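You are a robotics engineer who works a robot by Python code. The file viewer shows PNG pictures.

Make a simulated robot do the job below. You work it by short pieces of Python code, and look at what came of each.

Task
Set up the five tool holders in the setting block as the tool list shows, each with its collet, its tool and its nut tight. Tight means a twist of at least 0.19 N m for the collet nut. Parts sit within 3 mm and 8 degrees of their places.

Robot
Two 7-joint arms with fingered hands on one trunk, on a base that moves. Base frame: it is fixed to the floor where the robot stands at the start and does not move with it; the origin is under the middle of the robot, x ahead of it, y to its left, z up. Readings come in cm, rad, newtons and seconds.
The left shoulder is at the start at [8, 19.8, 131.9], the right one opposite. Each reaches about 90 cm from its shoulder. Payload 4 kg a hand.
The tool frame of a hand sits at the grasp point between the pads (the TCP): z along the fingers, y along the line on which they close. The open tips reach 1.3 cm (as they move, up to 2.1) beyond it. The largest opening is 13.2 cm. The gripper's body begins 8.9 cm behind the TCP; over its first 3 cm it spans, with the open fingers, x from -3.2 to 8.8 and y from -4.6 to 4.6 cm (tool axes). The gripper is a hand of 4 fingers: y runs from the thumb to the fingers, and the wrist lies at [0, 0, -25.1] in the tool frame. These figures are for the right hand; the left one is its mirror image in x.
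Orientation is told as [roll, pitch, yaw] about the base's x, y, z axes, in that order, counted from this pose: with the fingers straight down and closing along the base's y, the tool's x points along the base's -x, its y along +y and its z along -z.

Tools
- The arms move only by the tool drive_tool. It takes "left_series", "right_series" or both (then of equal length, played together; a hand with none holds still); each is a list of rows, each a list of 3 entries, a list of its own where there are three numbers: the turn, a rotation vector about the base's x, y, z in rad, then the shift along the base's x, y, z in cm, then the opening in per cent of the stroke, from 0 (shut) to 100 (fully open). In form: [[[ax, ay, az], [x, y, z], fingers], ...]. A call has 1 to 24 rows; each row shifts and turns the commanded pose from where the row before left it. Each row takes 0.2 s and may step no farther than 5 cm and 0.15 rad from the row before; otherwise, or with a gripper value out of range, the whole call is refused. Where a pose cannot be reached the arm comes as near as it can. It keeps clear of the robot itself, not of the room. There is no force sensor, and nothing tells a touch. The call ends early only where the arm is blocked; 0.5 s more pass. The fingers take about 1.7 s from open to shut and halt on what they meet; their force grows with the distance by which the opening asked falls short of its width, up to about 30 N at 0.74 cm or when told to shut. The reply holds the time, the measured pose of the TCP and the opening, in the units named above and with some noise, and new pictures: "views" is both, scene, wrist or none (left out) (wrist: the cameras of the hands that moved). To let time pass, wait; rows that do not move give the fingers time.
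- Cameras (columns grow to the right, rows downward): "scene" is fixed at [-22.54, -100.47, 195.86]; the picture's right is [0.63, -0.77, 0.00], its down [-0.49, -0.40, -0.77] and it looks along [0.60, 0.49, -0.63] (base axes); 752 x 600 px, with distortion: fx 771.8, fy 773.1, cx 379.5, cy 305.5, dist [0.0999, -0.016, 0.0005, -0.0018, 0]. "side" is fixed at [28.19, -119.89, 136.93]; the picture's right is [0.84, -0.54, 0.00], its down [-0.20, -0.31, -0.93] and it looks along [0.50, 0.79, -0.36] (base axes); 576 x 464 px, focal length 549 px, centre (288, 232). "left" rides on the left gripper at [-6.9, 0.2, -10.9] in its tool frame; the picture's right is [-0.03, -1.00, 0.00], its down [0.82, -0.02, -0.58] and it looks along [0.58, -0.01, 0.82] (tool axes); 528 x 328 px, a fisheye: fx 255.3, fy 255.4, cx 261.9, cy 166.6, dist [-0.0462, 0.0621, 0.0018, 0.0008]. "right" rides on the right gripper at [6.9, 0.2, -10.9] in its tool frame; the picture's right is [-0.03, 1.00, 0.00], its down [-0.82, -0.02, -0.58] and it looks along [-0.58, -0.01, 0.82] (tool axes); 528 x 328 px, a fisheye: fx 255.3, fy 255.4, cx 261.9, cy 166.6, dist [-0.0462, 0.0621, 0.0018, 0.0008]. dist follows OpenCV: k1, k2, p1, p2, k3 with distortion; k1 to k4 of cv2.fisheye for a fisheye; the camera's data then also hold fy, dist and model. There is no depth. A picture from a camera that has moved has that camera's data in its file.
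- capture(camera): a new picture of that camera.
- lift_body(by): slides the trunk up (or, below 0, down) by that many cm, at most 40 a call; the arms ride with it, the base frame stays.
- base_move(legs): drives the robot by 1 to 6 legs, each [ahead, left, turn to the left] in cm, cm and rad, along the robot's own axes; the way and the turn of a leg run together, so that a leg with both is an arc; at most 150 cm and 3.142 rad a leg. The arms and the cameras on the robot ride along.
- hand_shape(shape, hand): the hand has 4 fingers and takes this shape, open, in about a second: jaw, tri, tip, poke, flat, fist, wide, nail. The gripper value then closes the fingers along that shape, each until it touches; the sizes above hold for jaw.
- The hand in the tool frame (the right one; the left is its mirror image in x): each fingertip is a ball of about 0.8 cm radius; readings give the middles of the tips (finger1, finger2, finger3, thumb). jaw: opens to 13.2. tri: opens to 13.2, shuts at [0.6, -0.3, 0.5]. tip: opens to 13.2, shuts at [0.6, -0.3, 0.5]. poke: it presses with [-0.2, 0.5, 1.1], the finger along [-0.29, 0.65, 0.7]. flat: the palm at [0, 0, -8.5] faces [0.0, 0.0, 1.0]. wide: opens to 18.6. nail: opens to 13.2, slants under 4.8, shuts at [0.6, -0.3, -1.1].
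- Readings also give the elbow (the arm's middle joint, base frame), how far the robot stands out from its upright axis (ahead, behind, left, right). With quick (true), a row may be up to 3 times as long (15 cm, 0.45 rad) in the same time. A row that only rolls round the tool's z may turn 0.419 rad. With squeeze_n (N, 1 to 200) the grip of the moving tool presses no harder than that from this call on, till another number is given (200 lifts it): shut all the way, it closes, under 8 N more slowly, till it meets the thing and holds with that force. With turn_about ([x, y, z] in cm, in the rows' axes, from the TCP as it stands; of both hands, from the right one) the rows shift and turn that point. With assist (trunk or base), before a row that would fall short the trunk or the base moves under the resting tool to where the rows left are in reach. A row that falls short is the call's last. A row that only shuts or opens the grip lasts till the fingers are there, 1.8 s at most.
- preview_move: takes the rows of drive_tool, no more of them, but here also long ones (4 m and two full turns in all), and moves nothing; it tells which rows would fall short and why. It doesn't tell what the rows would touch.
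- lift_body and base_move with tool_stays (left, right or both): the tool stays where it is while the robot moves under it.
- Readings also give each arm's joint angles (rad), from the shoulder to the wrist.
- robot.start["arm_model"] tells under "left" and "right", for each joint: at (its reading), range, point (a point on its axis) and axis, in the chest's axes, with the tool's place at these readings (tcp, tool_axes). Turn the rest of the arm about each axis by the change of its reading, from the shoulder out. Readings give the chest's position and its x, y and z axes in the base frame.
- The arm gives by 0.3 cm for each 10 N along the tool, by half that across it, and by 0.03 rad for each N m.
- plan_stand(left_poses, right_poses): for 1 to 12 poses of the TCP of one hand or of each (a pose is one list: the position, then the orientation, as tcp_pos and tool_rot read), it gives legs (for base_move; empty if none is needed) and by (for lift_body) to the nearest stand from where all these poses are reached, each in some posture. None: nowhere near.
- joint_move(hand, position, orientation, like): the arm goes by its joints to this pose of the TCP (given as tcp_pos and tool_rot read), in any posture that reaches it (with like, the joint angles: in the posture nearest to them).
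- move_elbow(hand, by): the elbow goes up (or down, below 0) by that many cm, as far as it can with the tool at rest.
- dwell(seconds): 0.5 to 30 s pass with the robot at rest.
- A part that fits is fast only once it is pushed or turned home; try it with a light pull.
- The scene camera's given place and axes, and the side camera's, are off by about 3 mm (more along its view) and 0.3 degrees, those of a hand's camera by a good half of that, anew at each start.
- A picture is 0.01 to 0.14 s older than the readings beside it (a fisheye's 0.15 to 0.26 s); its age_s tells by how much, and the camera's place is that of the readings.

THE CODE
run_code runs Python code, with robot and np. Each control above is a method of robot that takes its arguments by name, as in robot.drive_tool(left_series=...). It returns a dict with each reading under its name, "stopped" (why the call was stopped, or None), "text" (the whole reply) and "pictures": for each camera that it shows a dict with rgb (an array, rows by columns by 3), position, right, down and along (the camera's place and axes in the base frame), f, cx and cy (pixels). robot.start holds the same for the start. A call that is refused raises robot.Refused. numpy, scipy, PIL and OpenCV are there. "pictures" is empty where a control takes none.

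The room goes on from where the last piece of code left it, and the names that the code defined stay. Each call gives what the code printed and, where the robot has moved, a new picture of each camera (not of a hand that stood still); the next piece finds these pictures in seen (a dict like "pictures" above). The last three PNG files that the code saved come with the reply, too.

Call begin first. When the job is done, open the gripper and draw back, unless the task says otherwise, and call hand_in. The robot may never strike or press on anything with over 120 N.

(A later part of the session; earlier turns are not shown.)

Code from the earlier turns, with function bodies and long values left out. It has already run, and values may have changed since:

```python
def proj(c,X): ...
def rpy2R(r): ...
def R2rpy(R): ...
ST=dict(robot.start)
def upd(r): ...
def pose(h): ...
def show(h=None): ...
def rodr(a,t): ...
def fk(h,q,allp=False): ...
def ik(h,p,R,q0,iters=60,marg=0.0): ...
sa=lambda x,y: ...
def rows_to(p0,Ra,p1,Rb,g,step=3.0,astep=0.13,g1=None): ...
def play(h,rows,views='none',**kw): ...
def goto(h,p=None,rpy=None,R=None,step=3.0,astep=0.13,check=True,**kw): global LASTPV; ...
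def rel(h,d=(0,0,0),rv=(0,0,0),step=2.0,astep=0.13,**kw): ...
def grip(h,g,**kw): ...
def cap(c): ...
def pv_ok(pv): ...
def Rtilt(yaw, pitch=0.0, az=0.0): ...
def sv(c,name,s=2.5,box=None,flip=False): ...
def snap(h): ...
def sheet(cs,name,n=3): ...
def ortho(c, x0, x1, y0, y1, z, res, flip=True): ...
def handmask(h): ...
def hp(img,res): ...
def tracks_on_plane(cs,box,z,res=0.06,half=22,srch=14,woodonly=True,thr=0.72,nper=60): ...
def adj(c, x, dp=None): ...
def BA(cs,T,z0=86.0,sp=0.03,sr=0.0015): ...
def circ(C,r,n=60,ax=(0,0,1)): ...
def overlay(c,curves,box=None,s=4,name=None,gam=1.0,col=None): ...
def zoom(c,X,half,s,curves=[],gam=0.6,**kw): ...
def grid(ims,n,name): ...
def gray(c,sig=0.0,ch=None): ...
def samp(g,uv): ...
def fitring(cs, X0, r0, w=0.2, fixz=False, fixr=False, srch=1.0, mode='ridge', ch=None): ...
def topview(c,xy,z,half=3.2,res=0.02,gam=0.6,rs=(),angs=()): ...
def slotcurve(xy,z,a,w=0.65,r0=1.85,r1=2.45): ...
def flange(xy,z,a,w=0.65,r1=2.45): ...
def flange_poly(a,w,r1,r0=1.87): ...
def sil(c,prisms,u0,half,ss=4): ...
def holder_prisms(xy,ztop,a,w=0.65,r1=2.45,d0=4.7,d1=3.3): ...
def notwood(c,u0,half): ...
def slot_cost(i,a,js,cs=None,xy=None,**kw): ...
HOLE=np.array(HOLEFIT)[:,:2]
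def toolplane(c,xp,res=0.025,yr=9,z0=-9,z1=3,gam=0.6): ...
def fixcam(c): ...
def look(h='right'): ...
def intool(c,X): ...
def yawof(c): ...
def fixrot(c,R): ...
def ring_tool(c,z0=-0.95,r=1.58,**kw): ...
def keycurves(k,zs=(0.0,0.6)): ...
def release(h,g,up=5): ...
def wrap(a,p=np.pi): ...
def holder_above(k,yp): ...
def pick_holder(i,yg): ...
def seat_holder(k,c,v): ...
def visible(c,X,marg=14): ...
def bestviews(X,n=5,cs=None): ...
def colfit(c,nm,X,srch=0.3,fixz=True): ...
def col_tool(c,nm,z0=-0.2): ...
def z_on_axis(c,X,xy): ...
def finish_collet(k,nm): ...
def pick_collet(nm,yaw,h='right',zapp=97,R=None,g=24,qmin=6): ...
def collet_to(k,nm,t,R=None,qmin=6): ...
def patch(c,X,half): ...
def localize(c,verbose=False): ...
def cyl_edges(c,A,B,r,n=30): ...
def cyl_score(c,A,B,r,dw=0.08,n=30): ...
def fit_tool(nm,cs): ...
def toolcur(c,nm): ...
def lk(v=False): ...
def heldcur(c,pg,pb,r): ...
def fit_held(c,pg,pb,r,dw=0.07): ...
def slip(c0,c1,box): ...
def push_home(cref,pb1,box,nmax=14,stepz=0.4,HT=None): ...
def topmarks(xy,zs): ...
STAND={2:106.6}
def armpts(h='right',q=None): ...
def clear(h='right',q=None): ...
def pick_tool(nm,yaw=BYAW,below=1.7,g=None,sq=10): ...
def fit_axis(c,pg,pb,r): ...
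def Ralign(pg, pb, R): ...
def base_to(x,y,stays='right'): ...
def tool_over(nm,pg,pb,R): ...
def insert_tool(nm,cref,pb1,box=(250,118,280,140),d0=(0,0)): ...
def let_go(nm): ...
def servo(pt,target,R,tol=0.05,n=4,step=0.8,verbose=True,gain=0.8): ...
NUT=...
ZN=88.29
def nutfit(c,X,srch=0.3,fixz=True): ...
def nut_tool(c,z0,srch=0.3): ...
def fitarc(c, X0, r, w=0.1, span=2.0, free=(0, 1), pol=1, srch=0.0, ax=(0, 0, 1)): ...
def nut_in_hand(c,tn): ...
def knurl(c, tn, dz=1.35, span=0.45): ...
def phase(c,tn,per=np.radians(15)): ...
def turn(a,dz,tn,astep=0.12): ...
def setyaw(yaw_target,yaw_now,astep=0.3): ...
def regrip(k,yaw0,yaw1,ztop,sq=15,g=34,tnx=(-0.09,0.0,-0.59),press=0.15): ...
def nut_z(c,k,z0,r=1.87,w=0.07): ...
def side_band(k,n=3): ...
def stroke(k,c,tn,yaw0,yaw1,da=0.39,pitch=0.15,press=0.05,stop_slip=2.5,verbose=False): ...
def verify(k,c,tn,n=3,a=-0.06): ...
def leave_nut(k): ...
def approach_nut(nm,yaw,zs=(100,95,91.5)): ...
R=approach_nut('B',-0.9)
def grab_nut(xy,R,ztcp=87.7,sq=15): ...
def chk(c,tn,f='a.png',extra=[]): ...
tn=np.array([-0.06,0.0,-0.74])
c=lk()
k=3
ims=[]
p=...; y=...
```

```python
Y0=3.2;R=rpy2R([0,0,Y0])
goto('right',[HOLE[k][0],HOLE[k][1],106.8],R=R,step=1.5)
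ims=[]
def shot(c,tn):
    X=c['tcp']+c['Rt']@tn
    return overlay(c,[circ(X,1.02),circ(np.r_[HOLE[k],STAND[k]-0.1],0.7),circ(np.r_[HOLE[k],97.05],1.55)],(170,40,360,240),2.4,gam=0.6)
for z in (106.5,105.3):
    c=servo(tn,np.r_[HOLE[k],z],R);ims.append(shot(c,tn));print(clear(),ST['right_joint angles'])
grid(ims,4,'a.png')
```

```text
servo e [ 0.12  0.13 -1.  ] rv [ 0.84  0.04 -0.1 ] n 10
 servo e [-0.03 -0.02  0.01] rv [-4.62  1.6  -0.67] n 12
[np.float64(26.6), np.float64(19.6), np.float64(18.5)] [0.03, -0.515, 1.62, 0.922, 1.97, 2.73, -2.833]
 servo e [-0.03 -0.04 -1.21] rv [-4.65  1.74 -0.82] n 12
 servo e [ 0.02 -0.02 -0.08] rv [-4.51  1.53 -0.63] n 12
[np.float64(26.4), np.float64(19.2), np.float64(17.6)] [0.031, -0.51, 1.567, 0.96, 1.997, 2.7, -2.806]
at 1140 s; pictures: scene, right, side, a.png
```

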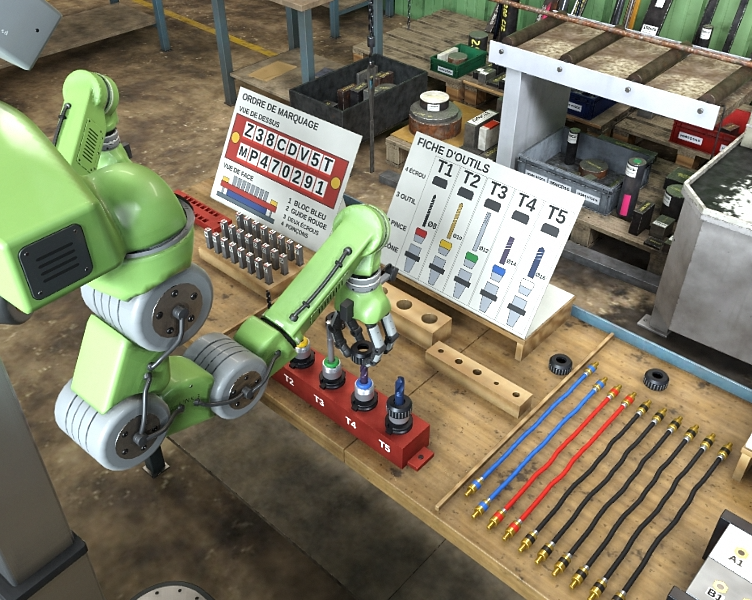

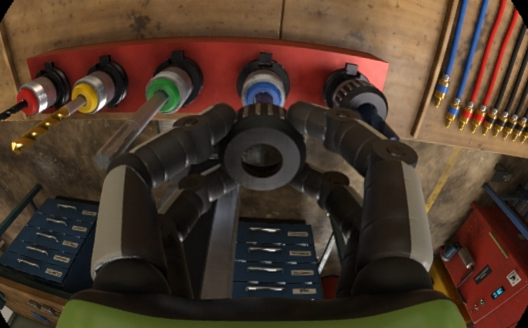

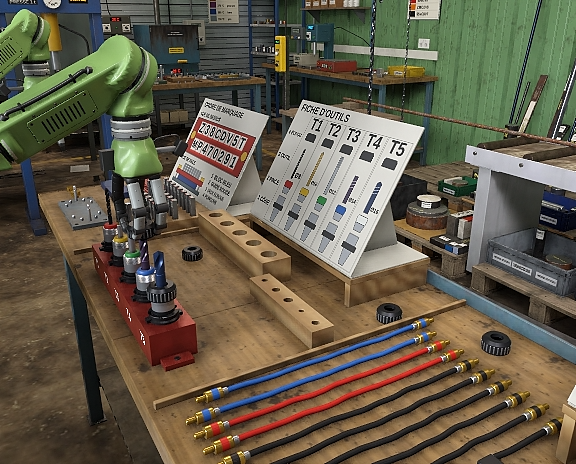

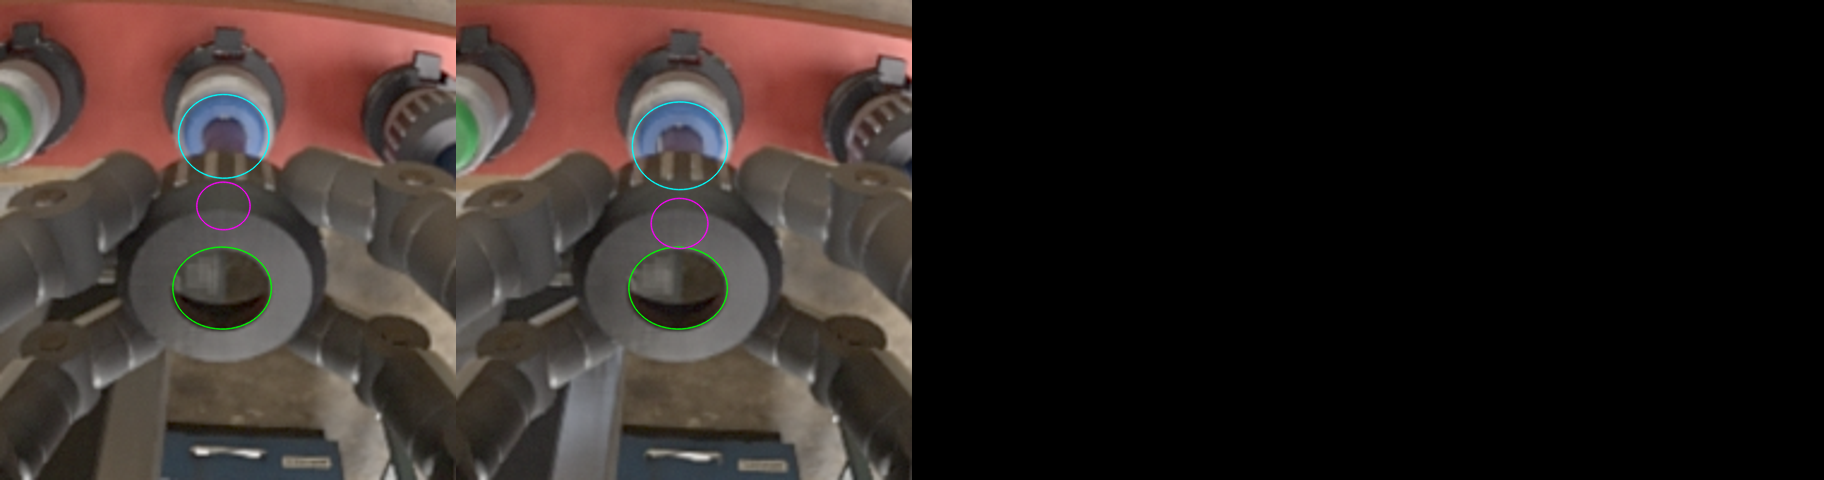

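```python
setyaw(2.7,3.2);Y0=2.7;R=rpy2R([0,0,Y0]);ims=[]
for z in (104.0,102.4,100.8,99.5):
    c=servo(tn,np.r_[HOLE[k],z],R,step=0.5);ims.append(shot(c,tn));print(clear(),ST['right_grip_width'])
grid(ims,4,'a.png')
```

```text
servo e [ 0.06  0.01 -1.33] rv [-3.65 -0.39 -5.53] n 38
 servo e [ 0.   -0.02 -0.02] rv [-3.7  -0.25 -6.41] n 39
[np.float64(25.6), np.float64(18.2), np.float64(16.4)] 2.85
 servo e [ 0.01 -0.02 -1.62] rv [-3.72 -0.21 -6.51] n 39
 servo e [-0.08  0.03  0.07] rv [-4.11 -0.64 -6.38] n 45
 servo e [0.04 0.02 0.05] rv [-3.52  0.02 -6.27] n 41
[np.float64(25.9), np.float64(18.2), np.float64(15.4)] 2.85
 servo e [ 0.05  0.02 -1.54] rv [-3.55  0.12 -6.25] n 40
 servo e [ 0.04 -0.09 -0.03] rv [-3.62 -0.27 -6.47] n 40
 servo e [ 0.01 -0.08 -0.04] rv [-3.61  0.18 -6.31] n 41
 servo e [-0.    0.09  0.05] rv [-3.58  0.37 -6.17] n 41
[np.float64(25.7), np.float64(17.8), np.float64(14.2)] 2.85
 servo e [-0.01  0.08 -1.25] rv [-3.51  0.25 -6.29] n 42
 servo e [-0.01 -0.05 -0.06] rv [-2.76 -0.68 -6.35] n 44
 servo e [-0.04 -0.03  0.04] rv [-2.87 -0.21 -6.35] n 46
[np.float64(25.6), np.float64(17.4), np.float64(13.2)] 2.85
at 1155 s; pictures: scene, right, side, a.png
```

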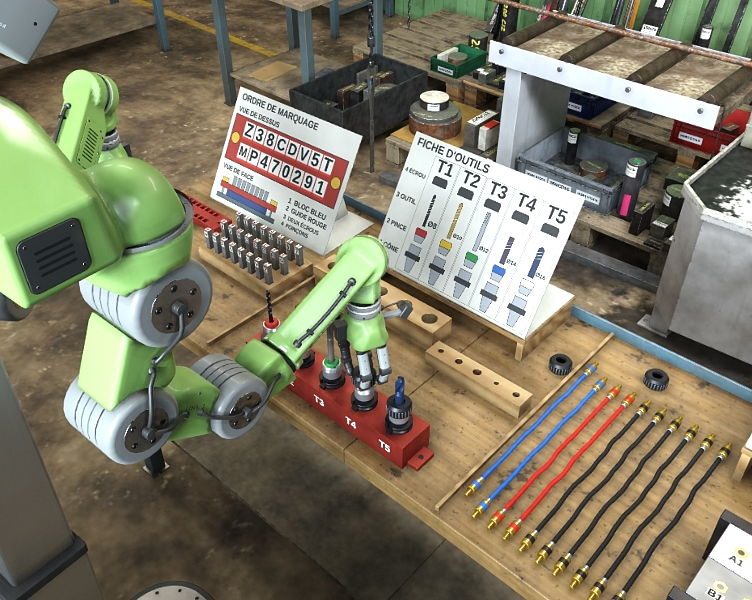

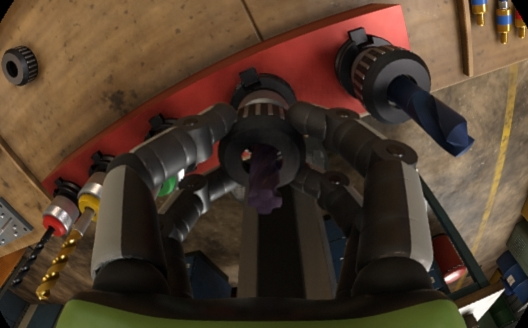

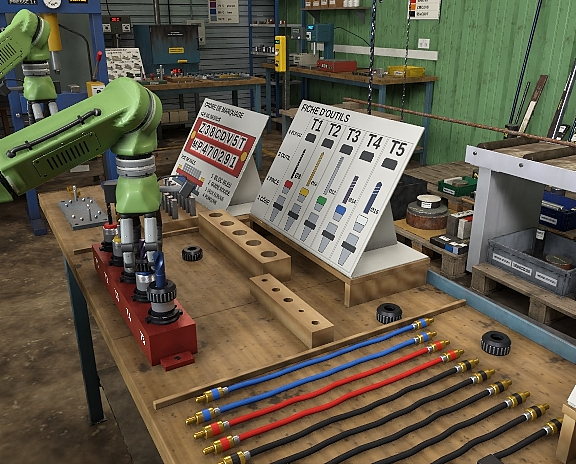

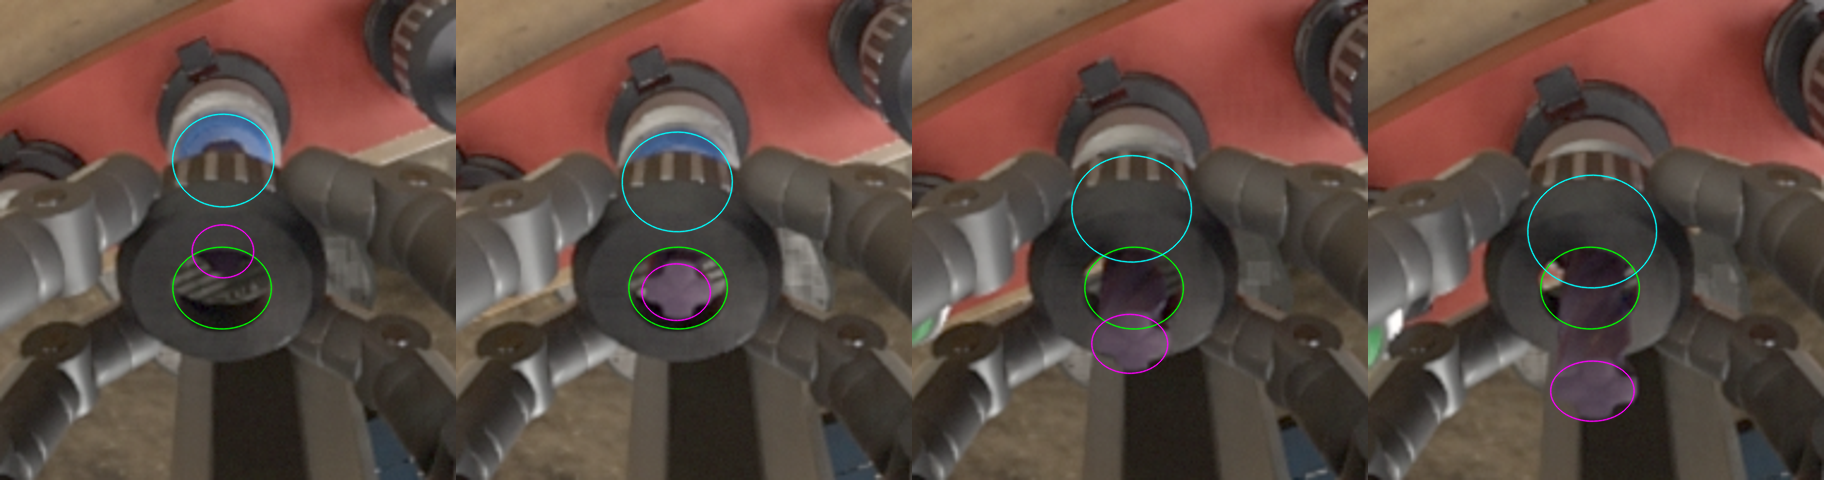

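```python
def seat_nut(k,tn,R,steps=(0.5,0.25,0.25,0.25,0.25)):
    ims=[];c=lk();z0=(c['tcp']+c['Rt']@tn)[2];zc=z0
    for s_ in steps:
        X=c['tcp']+c['Rt']@tn;e=HOLE[k]-X[:2]
        rel('right',[*(0.6*e if np.linalg.norm(e)>0.05 else [0,0]),-s_],step=0.25);zc-=s_
        c=lk();X=c['tcp']+c['Rt']@tn;print('cmd %.2f'%zc,X,'nutz %.2f'%nut_z(c,k,X[2])[0],ST['right_grip_width'],[f[2] for f in ST['right_fingertips']],fixrot(c,R)*1000);ims.append(shot(c,tn))
    grid(ims,4,'a.png');return c
c=seat_nut(k,tn,R)
```

```text
cmd 98.97 [ 53.35 -34.86  98.98] nutz 99.10 2.85 [0.46, 0.55, 0.53, 0.41] [-3.05 -0.68 -6.25]
cmd 98.72 [ 53.21 -34.78  98.63] nutz 98.91 2.86 [0.46, 0.43, 0.53, 0.41] [-4.05  2.13 -5.91]
cmd 98.47 [ 53.31 -34.83  98.51] nutz 98.67 2.86 [0.46, 0.43, 0.53, 0.41] [-3.25 -0.96 -6.44]
cmd 98.22 [ 53.31 -34.87  98.23] nutz 98.39 2.87 [0.46, 0.37, 0.53, 0.41] [-5.39 -0.88 -6.07]
cmd 97.97 [ 53.31 -34.86  98.2 ] nutz 98.38 2.86 [0.46, 0.37, 0.53, 0.45] [-4.64  1.58 -6.05]
at 1163 s; pictures: scene, right, side, a.png
```

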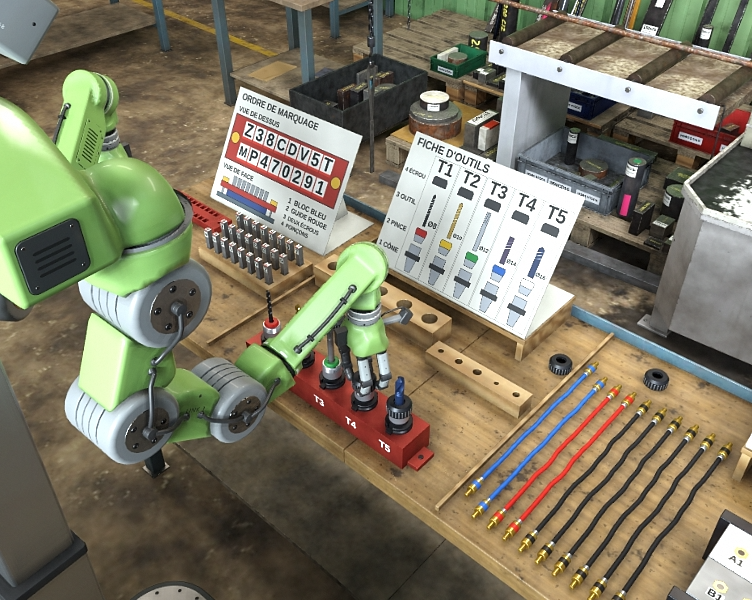

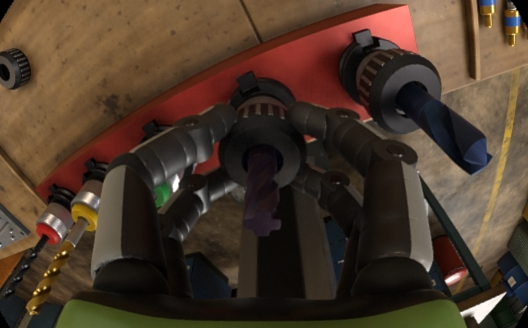

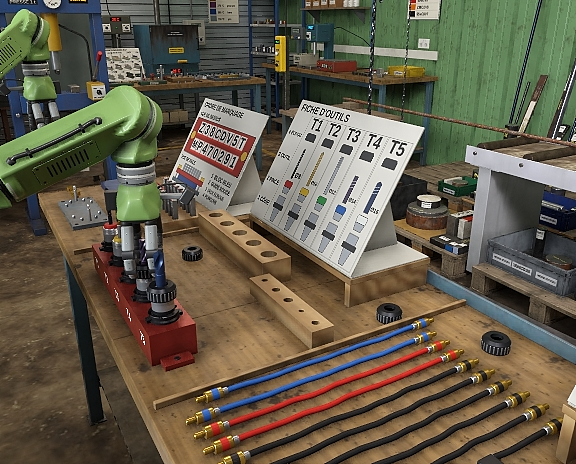

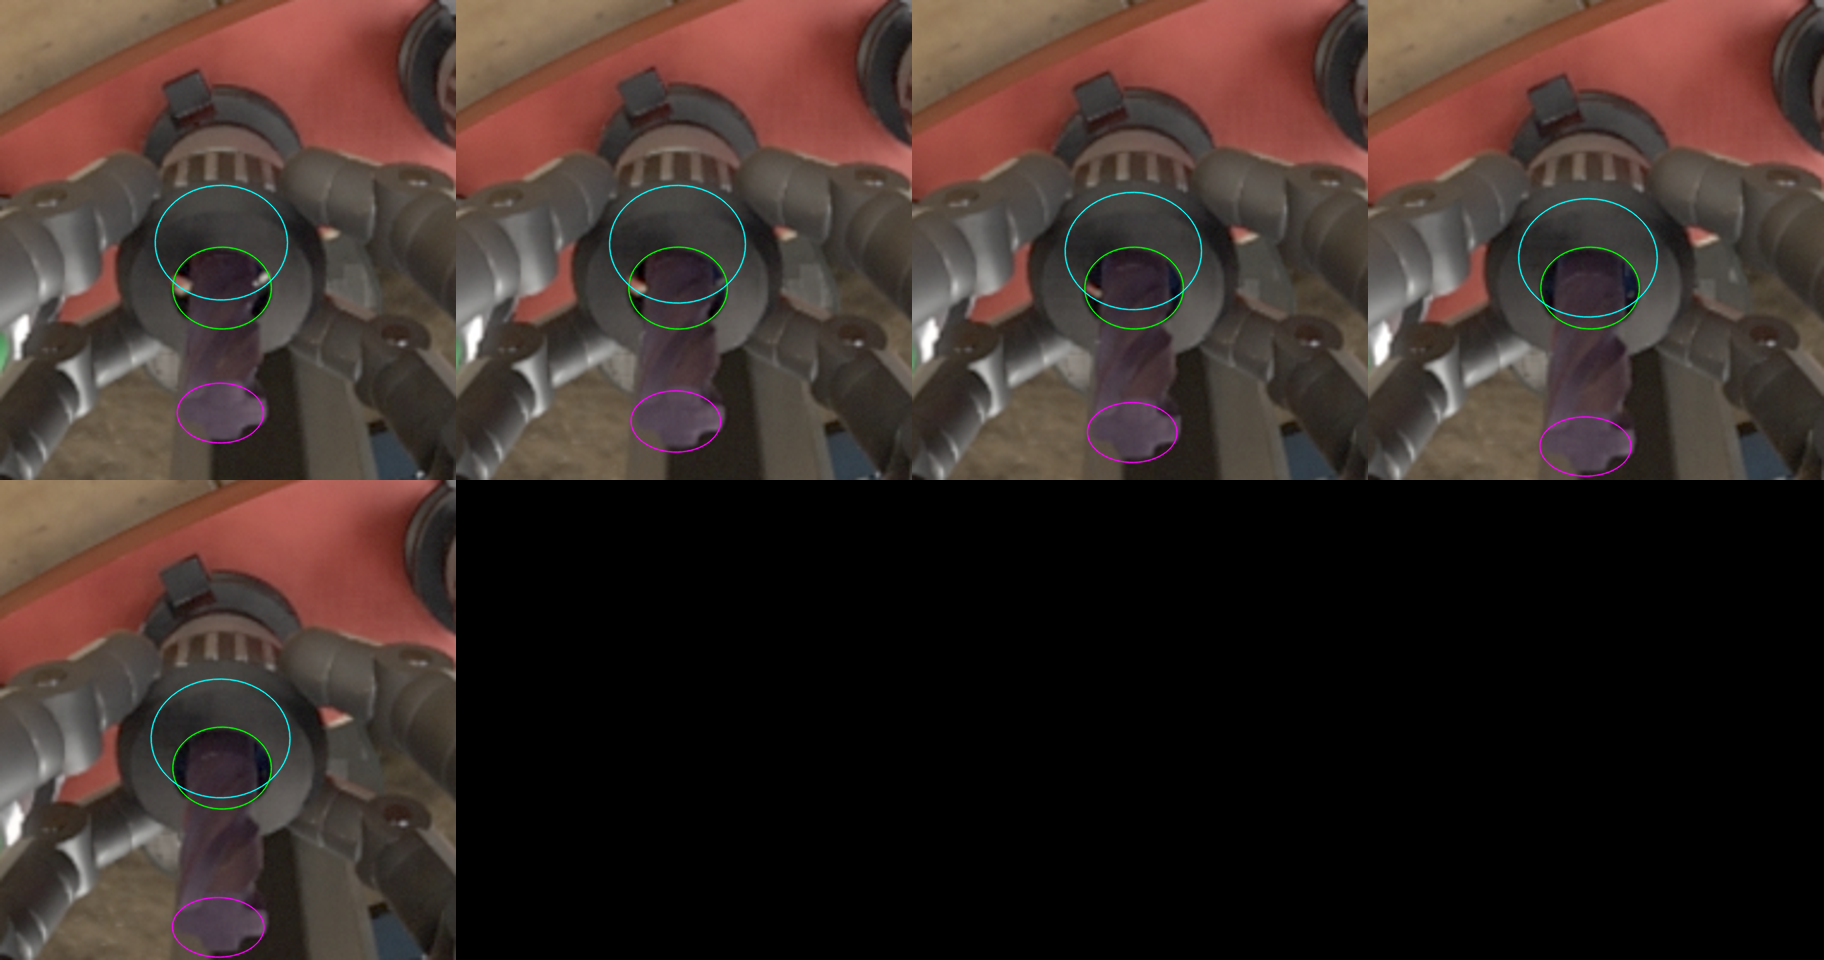

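```python
c,yc,st=stroke(k,c,tn,2.7,-0.9,press=0);TOT=2.7-yc;print(np.degrees(TOT))
```

```text
yaw end -0.90 z [98.29 98.14] lag [0, -1, -3, -5, -3, -10, -4, -10, -1, 0] dph [0.2, 0.1, -0.3, -0.3, -0.4, -0.5, -0.3, -0.2, -0.3, -0.2] nutz 98.26 
206.26480624709635
at 1179 s; pictures: scene, right, side, d.png
```

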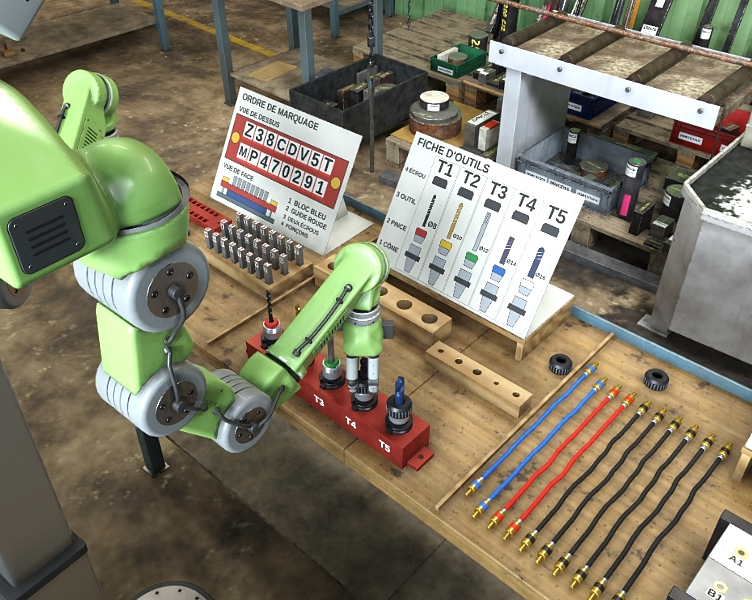

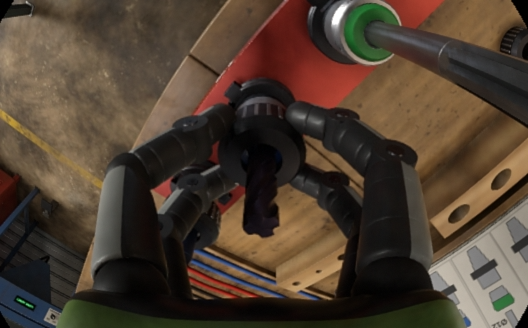

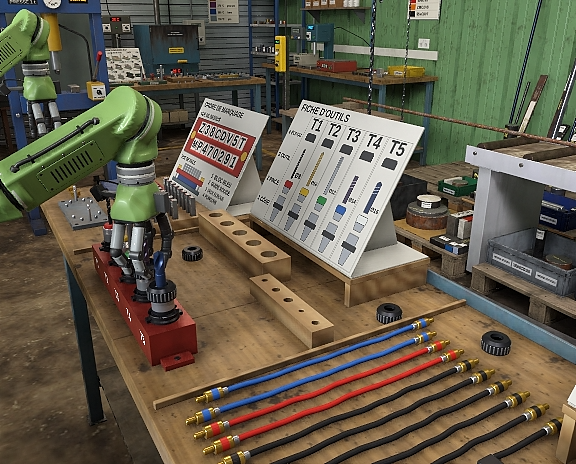

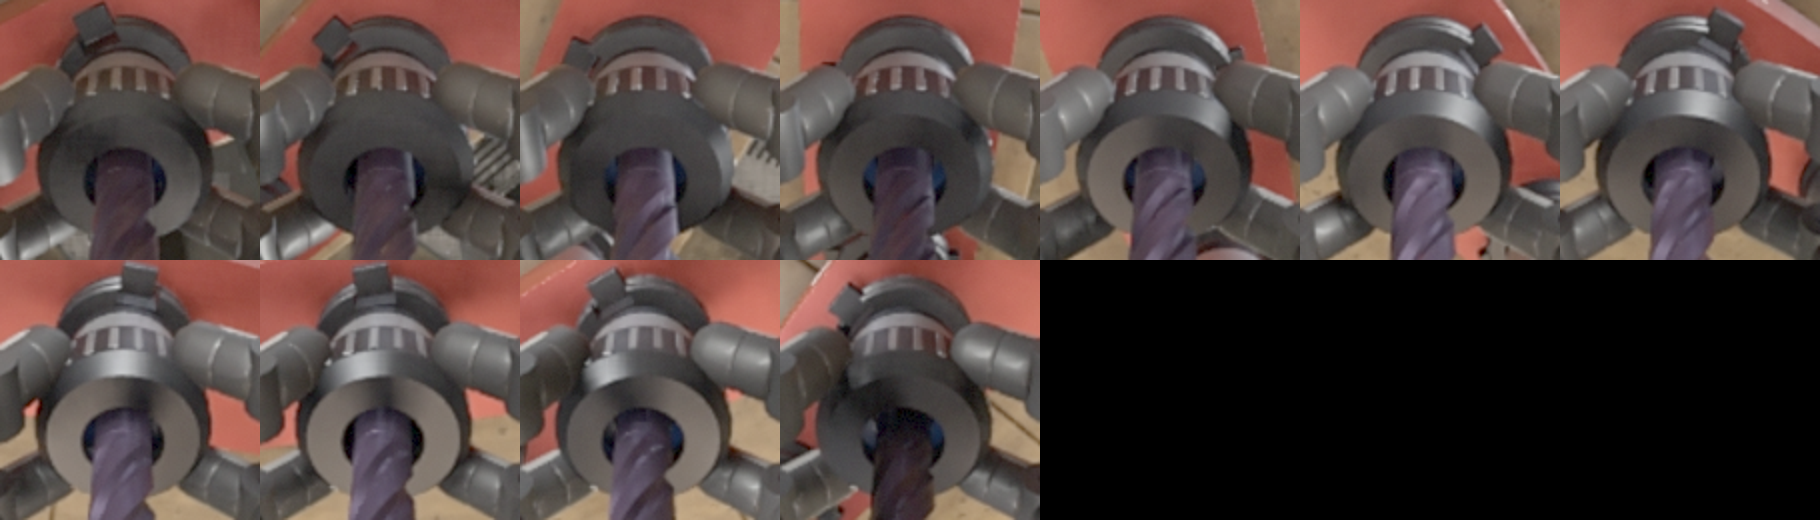

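```python
def run_strokes(k,n,ya,yb,tnx=(-0.09,0.0,-0.59),z0=98.24,press=0.05):
    global TOT,yc,c,tn,st
    for i in range(n):
        zt=z0-0.15*TOT/2/np.pi
        c,tn=regrip(k,yc,ya,zt,tnx=tnx)
        c,yc,st=stroke(k,c,tn,ya,yb,press=press);TOT+=ya-yc;print('total deg %.0f'%np.degrees(TOT),'expected z %.2f'%(z0-0.15*TOT/2/np.pi))
        if st: break
run_strokes(k,3,2.8,-0.9)
```

```text
regrip [ 53.32 -34.83  97.93] 2.65 [[1.79, 1.97, 0.52], [-1.79, 2.14, 0.47], [-1.76, -2.21, 0.51], [1.93, -1.94, 0.48]] q7 -2.096 [np.float64(26.9), np.float64(18.5), np.float64(12.7)] [22.46, -33.8, 118.55]
yaw end -0.90 z [98.08 97.94] lag [3, 1, -1, 7, -1, 3, 4, 4, 4, 7] dph [0.6, 0.1, 0.3, -0.1, -0.5, -0.2, -0.9, -0.2, 0.0, 0.2] nutz 98.32 
total deg 418 expected z 98.07
regrip [ 53.28 -34.83  98.08] 2.67 [[1.77, 2.03, 0.45], [-1.79, 2.08, 0.48], [-1.71, -2.13, 0.46], [1.86, -1.97, 0.54]] q7 -2.117 [np.float64(26.7), np.float64(18.3), np.float64(12.6)] [22.82, -33.91, 117.95]
yaw end -0.90 z [98.16 98.01] lag [1, 2, 4, 3, 5, 1, -2, 2, 3, 4] dph [-0.4, -0.1, -0.3, -0.5, -0.3, -0.6, -0.4, -0.2, 0.1, -0.1] nutz 98.07 
total deg 630 expected z 97.98
regrip [ 53.25 -34.81  97.92] 2.8 [[1.84, 2.08, 0.37], [-1.78, 2.08, 0.5], [-1.79, -2.15, 0.54], [1.93, -2.04, 0.29]] q7 -2.119 [np.float64(26.6), np.float64(18.2), np.float64(12.4)] [22.96, -33.76, 117.83]
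yaw end -0.90 z [98.01 97.86] lag [8, 3, 2, 10, 6, 9, 5, 7, 3, 3] dph [-1.3, 0.3, -0.3, 0.1, -0.5, -0.2, -0.8, -0.7, -0.3, 0.1] nutz 97.96 
total deg 842 expected z 97.89
at 1273 s; pictures: scene, side, d.png
```

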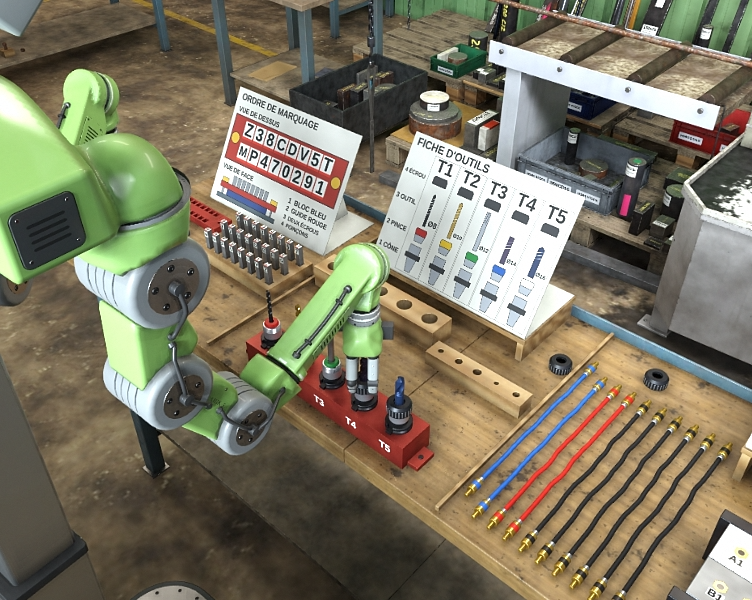

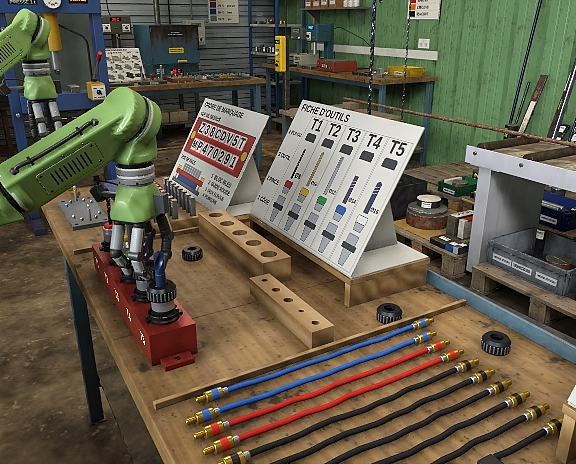

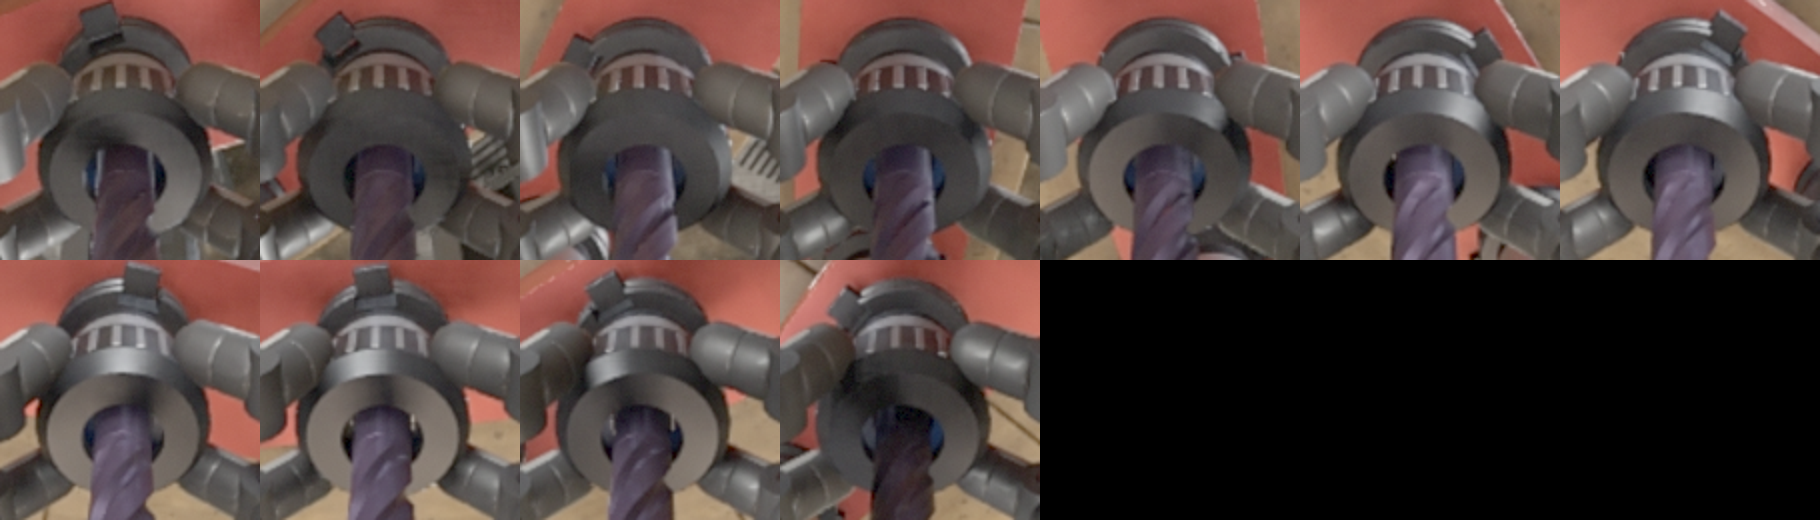

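```python
run_strokes(k,4,2.8,-0.9)
```

```text
regrip [ 53.32 -34.81  97.82] 2.66 [[1.77, 1.94, 0.54], [-1.87, 2.27, 0.52], [-1.76, -2.16, 0.34], [1.93, -1.85, 0.49]] q7 -2.124 [np.float64(26.4), np.float64(17.9), np.float64(12.3)] [22.78, -34.01, 117.43]
yaw end -0.90 z [97.88 97.73] lag [2, 2, 4, 6, 8, 4, 6, 8, 2, 10] dph [0.7, -0.0, 0.1, -0.6, -0.3, -0.2, -0.2, -0.4, 0.1, -0.1] nutz 97.91 
total deg 1054 expected z 97.80
regrip [ 53.36 -34.84  97.77] 2.71 [[1.79, 1.99, 0.47], [-1.79, 2.3, 0.51], [-1.78, -2.19, 0.56], [1.96, -1.93, 0.41]] q7 -2.131 [np.float64(26.4), np.float64(18.0), np.float64(12.4)] [23.01, -33.9, 116.96]
yaw end -0.90 z [97.81 97.66] lag [6, 6, 6, 6, 11, 7, 9, 6, 6, 11] dph [-0.5, -0.2, -0.5, 0.1, 0.3, -0.2, -0.2, -0.6, -0.3, -0.2] nutz 97.94 
total deg 1266 expected z 97.71
regrip [ 53.24 -34.81  97.64] 2.81 [[1.83, 2.08, 0.47], [-1.8, 2.09, 0.5], [-1.79, -2.13, 0.52], [1.88, -2.08, 0.45]] q7 -2.136 [np.float64(26.4), np.float64(17.9), np.float64(12.2)] [22.88, -33.77, 116.77]
yaw end -0.53 z [97.77 97.68] lag [3, -1, -3, 3, 0, 3, 1, 6, 11] dph [-0.5, -0.4, 0.3, -0.1, -0.2, -0.3, 0.0, -1.5, -4.9] nutz 97.70 STALL
total deg 1457 expected z 97.63
at 1361 s; pictures: scene, right, side, d.png
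```

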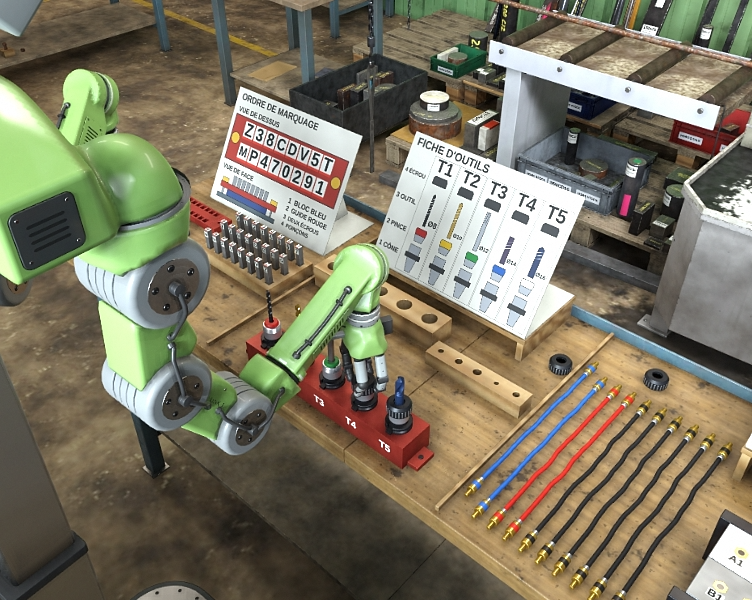

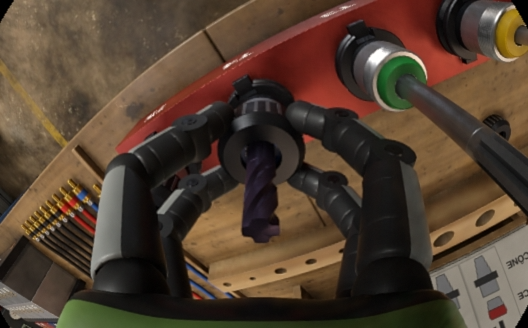

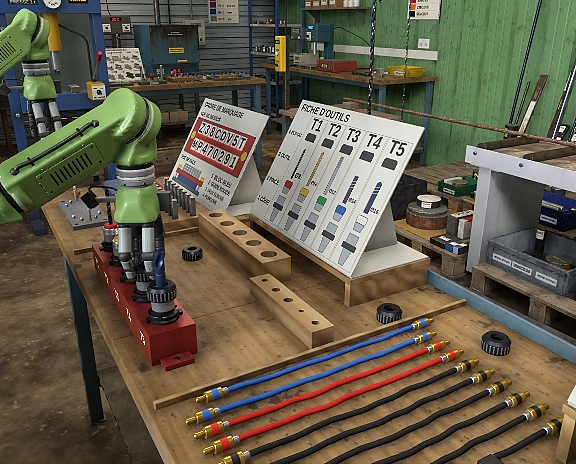

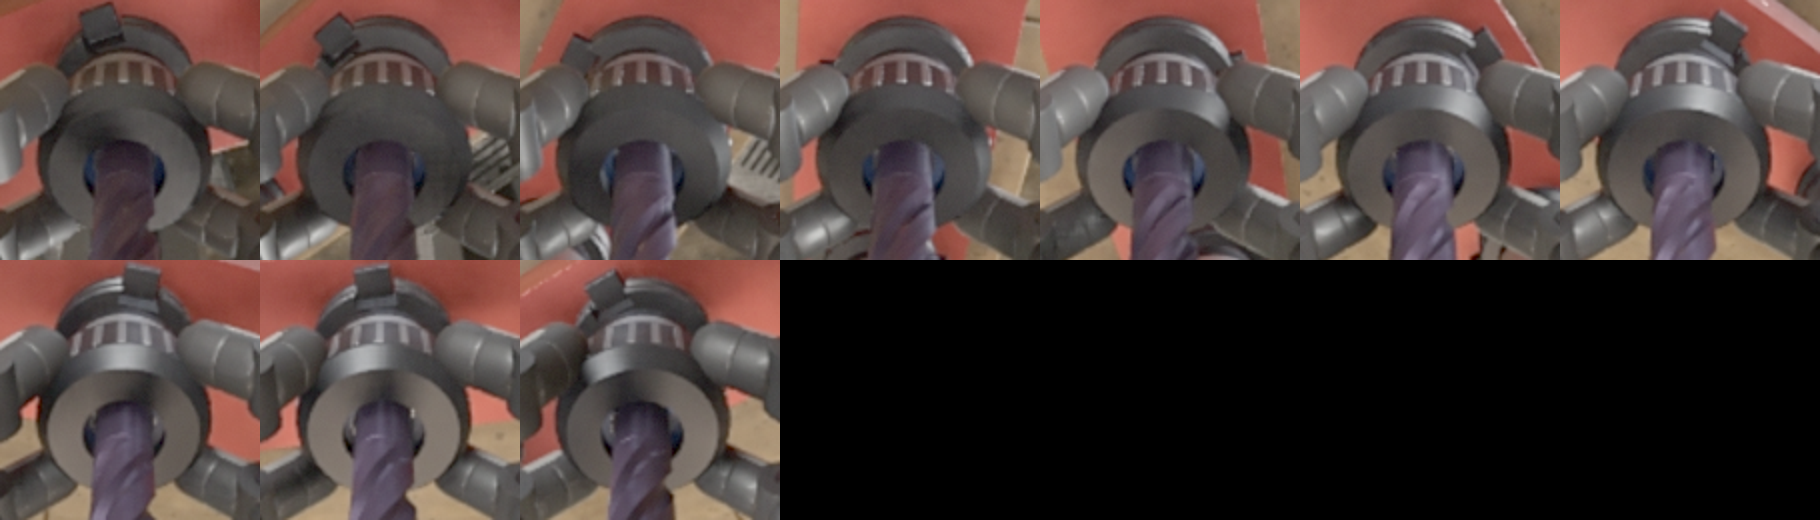

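```python
def springback(g=34):
    ys=[yawof(lk()) for _ in range(2)];q0=ST['right_tool_rot'][2]
    grip('right',g);upd(robot.dwell(seconds=0.6))
    y2=[yawof(lk()) for _ in range(2)];d=wrap(np.mean(y2)-np.mean(ys),2*np.pi)
    print('spring-back %.1f mrad -> %.2f N m'%(d*1000,-d/0.03),'reading',q0,ST['right_tool_rot'][2]);return d
c=verify(k,c,tn,n=4);yc-=0.24
springback()
```

```text
hand turned -3.1 deg, ribs shifted in hand -3.0 deg 2.8 [[1.85, 1.95, 0.55], [-1.81, 2.0, 0.54], [-1.8, -2.0, 0.43], [1.84, -2.07, 0.39]]
hand turned -2.9 deg, ribs shifted in hand -2.9 deg 2.78 [[1.72, 1.9, 0.52], [-1.76, 2.0, 0.51], [-1.8, -2.0, 0.43], [1.84, -2.07, 0.39]]
hand turned -3.5 deg, ribs shifted in hand -3.5 deg 2.81 [[1.72, 1.9, 0.52], [-1.76, 2.0, 0.51], [-1.8, -2.0, 0.43], [1.84, -2.07, 0.39]]
hand turned -3.1 deg, ribs shifted in hand -2.9 deg 2.84 [[1.72, 1.9, 0.52], [-1.76, 2.0, 0.51], [-1.81, -2.12, 0.49], [1.84, -2.07, 0.39]]
spring-back -32.1 mrad -> 1.07 N m reading -0.746 -0.778
at 1369 s; pictures: scene, right, side
```

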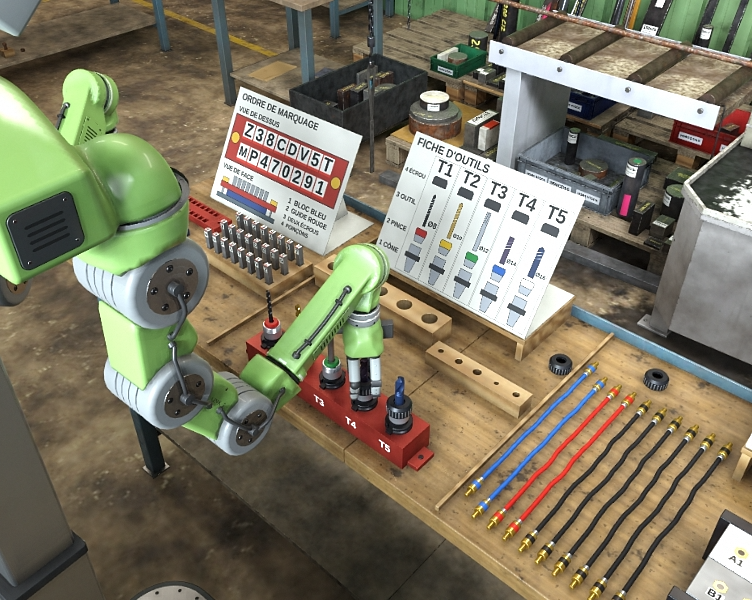

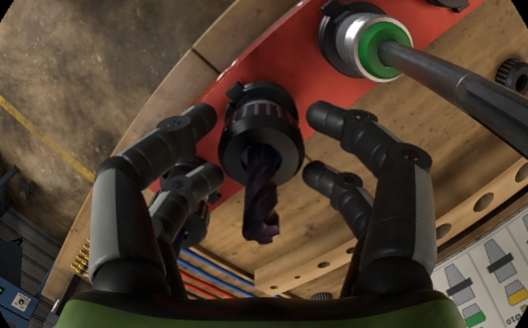

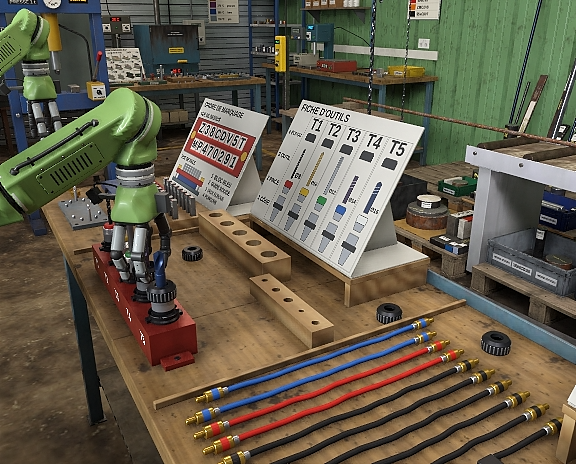

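```python
def leave_nut(k,z=108.2):
    grip('right',34);c=lk();rel('right',[0,0,3],step=1);p=pose('right')[0]
    rel('right',[0,0,z-p[2]],step=2);print('up',pose('right')[0],ST['chest position'])
    goto('right',[64,p[1],z],R=pose('right')[1],step=2)
leave_nut(k)
goto('right',[66,-24,108.5],rpy=[0,0,0],step=2)
base_to(7.5,2)
goto('right',[*NUT['C'],107],rpy=[0,0,0],step=2)
base_to(7.5,12)
show()
c=lk(True);v,q=nutfit(c,[*NUT['C'],ZN],srch=0.9);print(v,q)
overlay(c,[circ(v[:3],v[3]),circ(v[:3],1.87)],(0,0,528,328),2,'a.png',gam=0.6)
```

```text
up [ 53.06 -34.68 108.3 ] [8.0, -13.83, 143.17]
base [7.1, 1.85, 0.005] chest [7.82, 1.8, 143.12] [np.float64(19.0), np.float64(14.8), np.float64(15.8)]
base [7.91, 12.01, -0.001] chest [8.33, 12.25, 143.2] [np.float64(18.0), np.float64(15.1), np.float64(16.1)]
left [50.77, 55.18, 109.1] [0.001, 0.003, 3.141] w 13.19 q [0.592, -0.244, 1.408, 0.887, 1.902, 2.806, -0.265] elb [26.29, 39.21, 123.29]
right [71.16, -11.21, 107.12] [0.002, 0.0, 0.0] w 4.45 q [0.07, 0.499, 0.71, 0.695, 2.201, 2.443, 0.562] elb [41.28, -9.59, 125.83]
t 1385.1 base [7.91, 12.01, -0.001] chest [8.33, 12.25, 143.2] trunk [-84.1, -0.1]
loc n 95 dp [ 0.05 -0.02  0.02] [-1.33  0.94 -0.81] med px 0.0928088375546281 sd [0.03 0.02 0.01]
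[ 71.13 -11.38  88.29   1.01] 9.52880573272705
at 1386 s; pictures: scene, right, left, side, a.png
```

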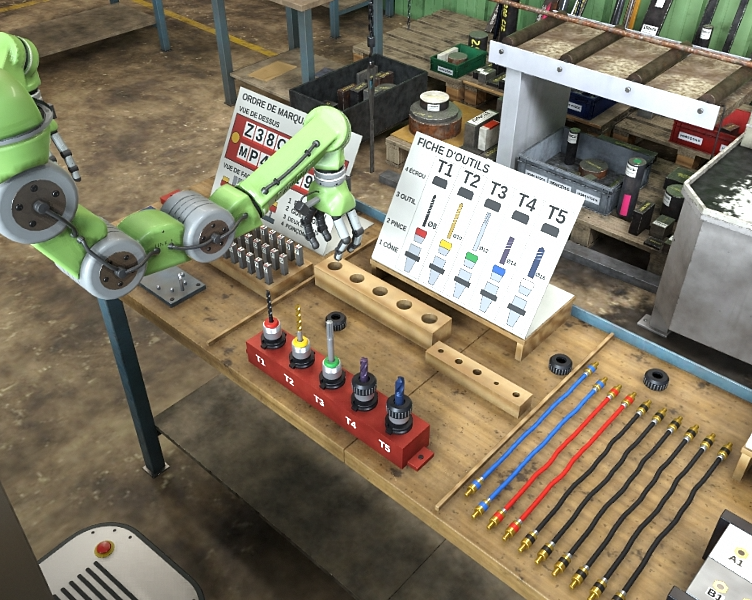

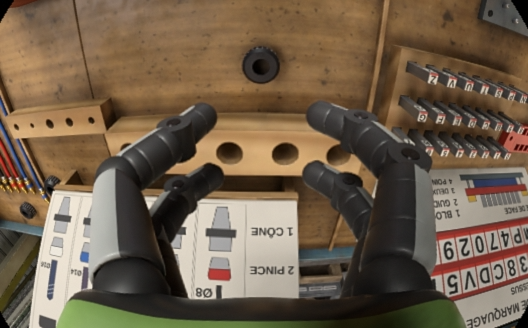

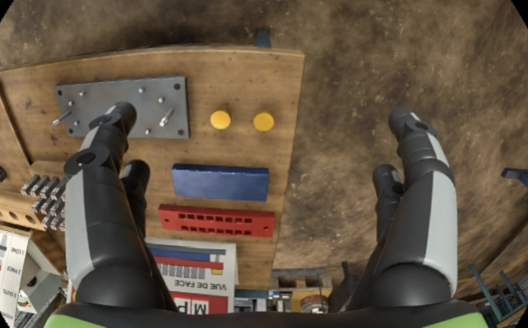

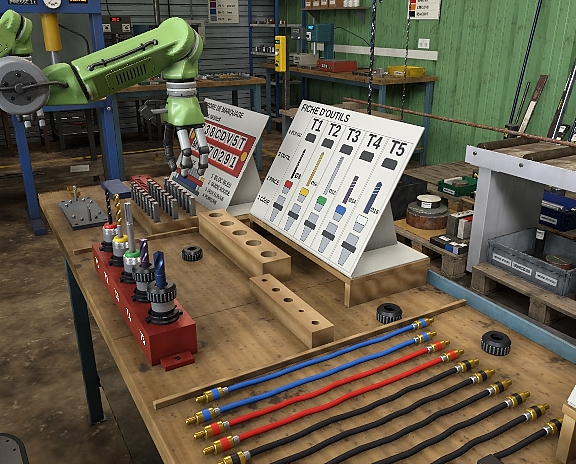

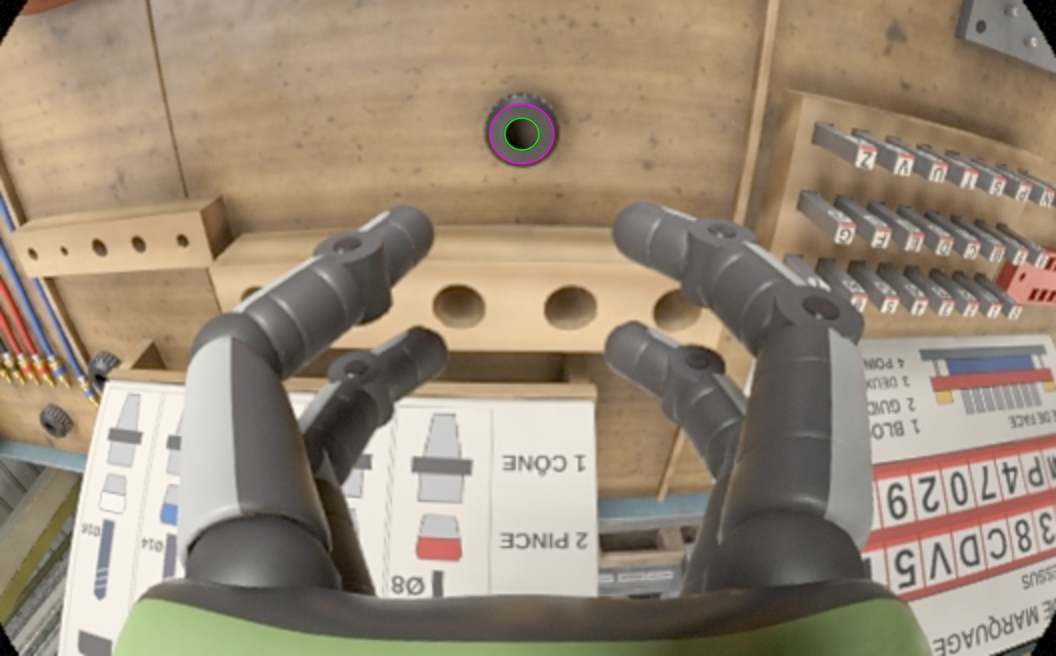

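```python
R=approach_nut('C',0.0)
```

```text
100 [np.float64(15.4), np.float64(10.4), np.float64(11.4)] [40.39, -9.54, 122.35] 142.7
95 [np.float64(13.9), np.float64(7.7), np.float64(8.5)] [39.94, -9.17, 120.46] 142.07
nut [ 71.14 -11.37  88.29   1.03] 14.25927734375
91.5 [np.float64(13.0), np.float64(5.8), np.float64(6.2)] [40.35, -9.3, 119.19] 141.43
nut [ 71.14 -11.38  88.29   1.03] 15.803736686706543
at 1391 s; pictures: scene, right, side, a.png
```

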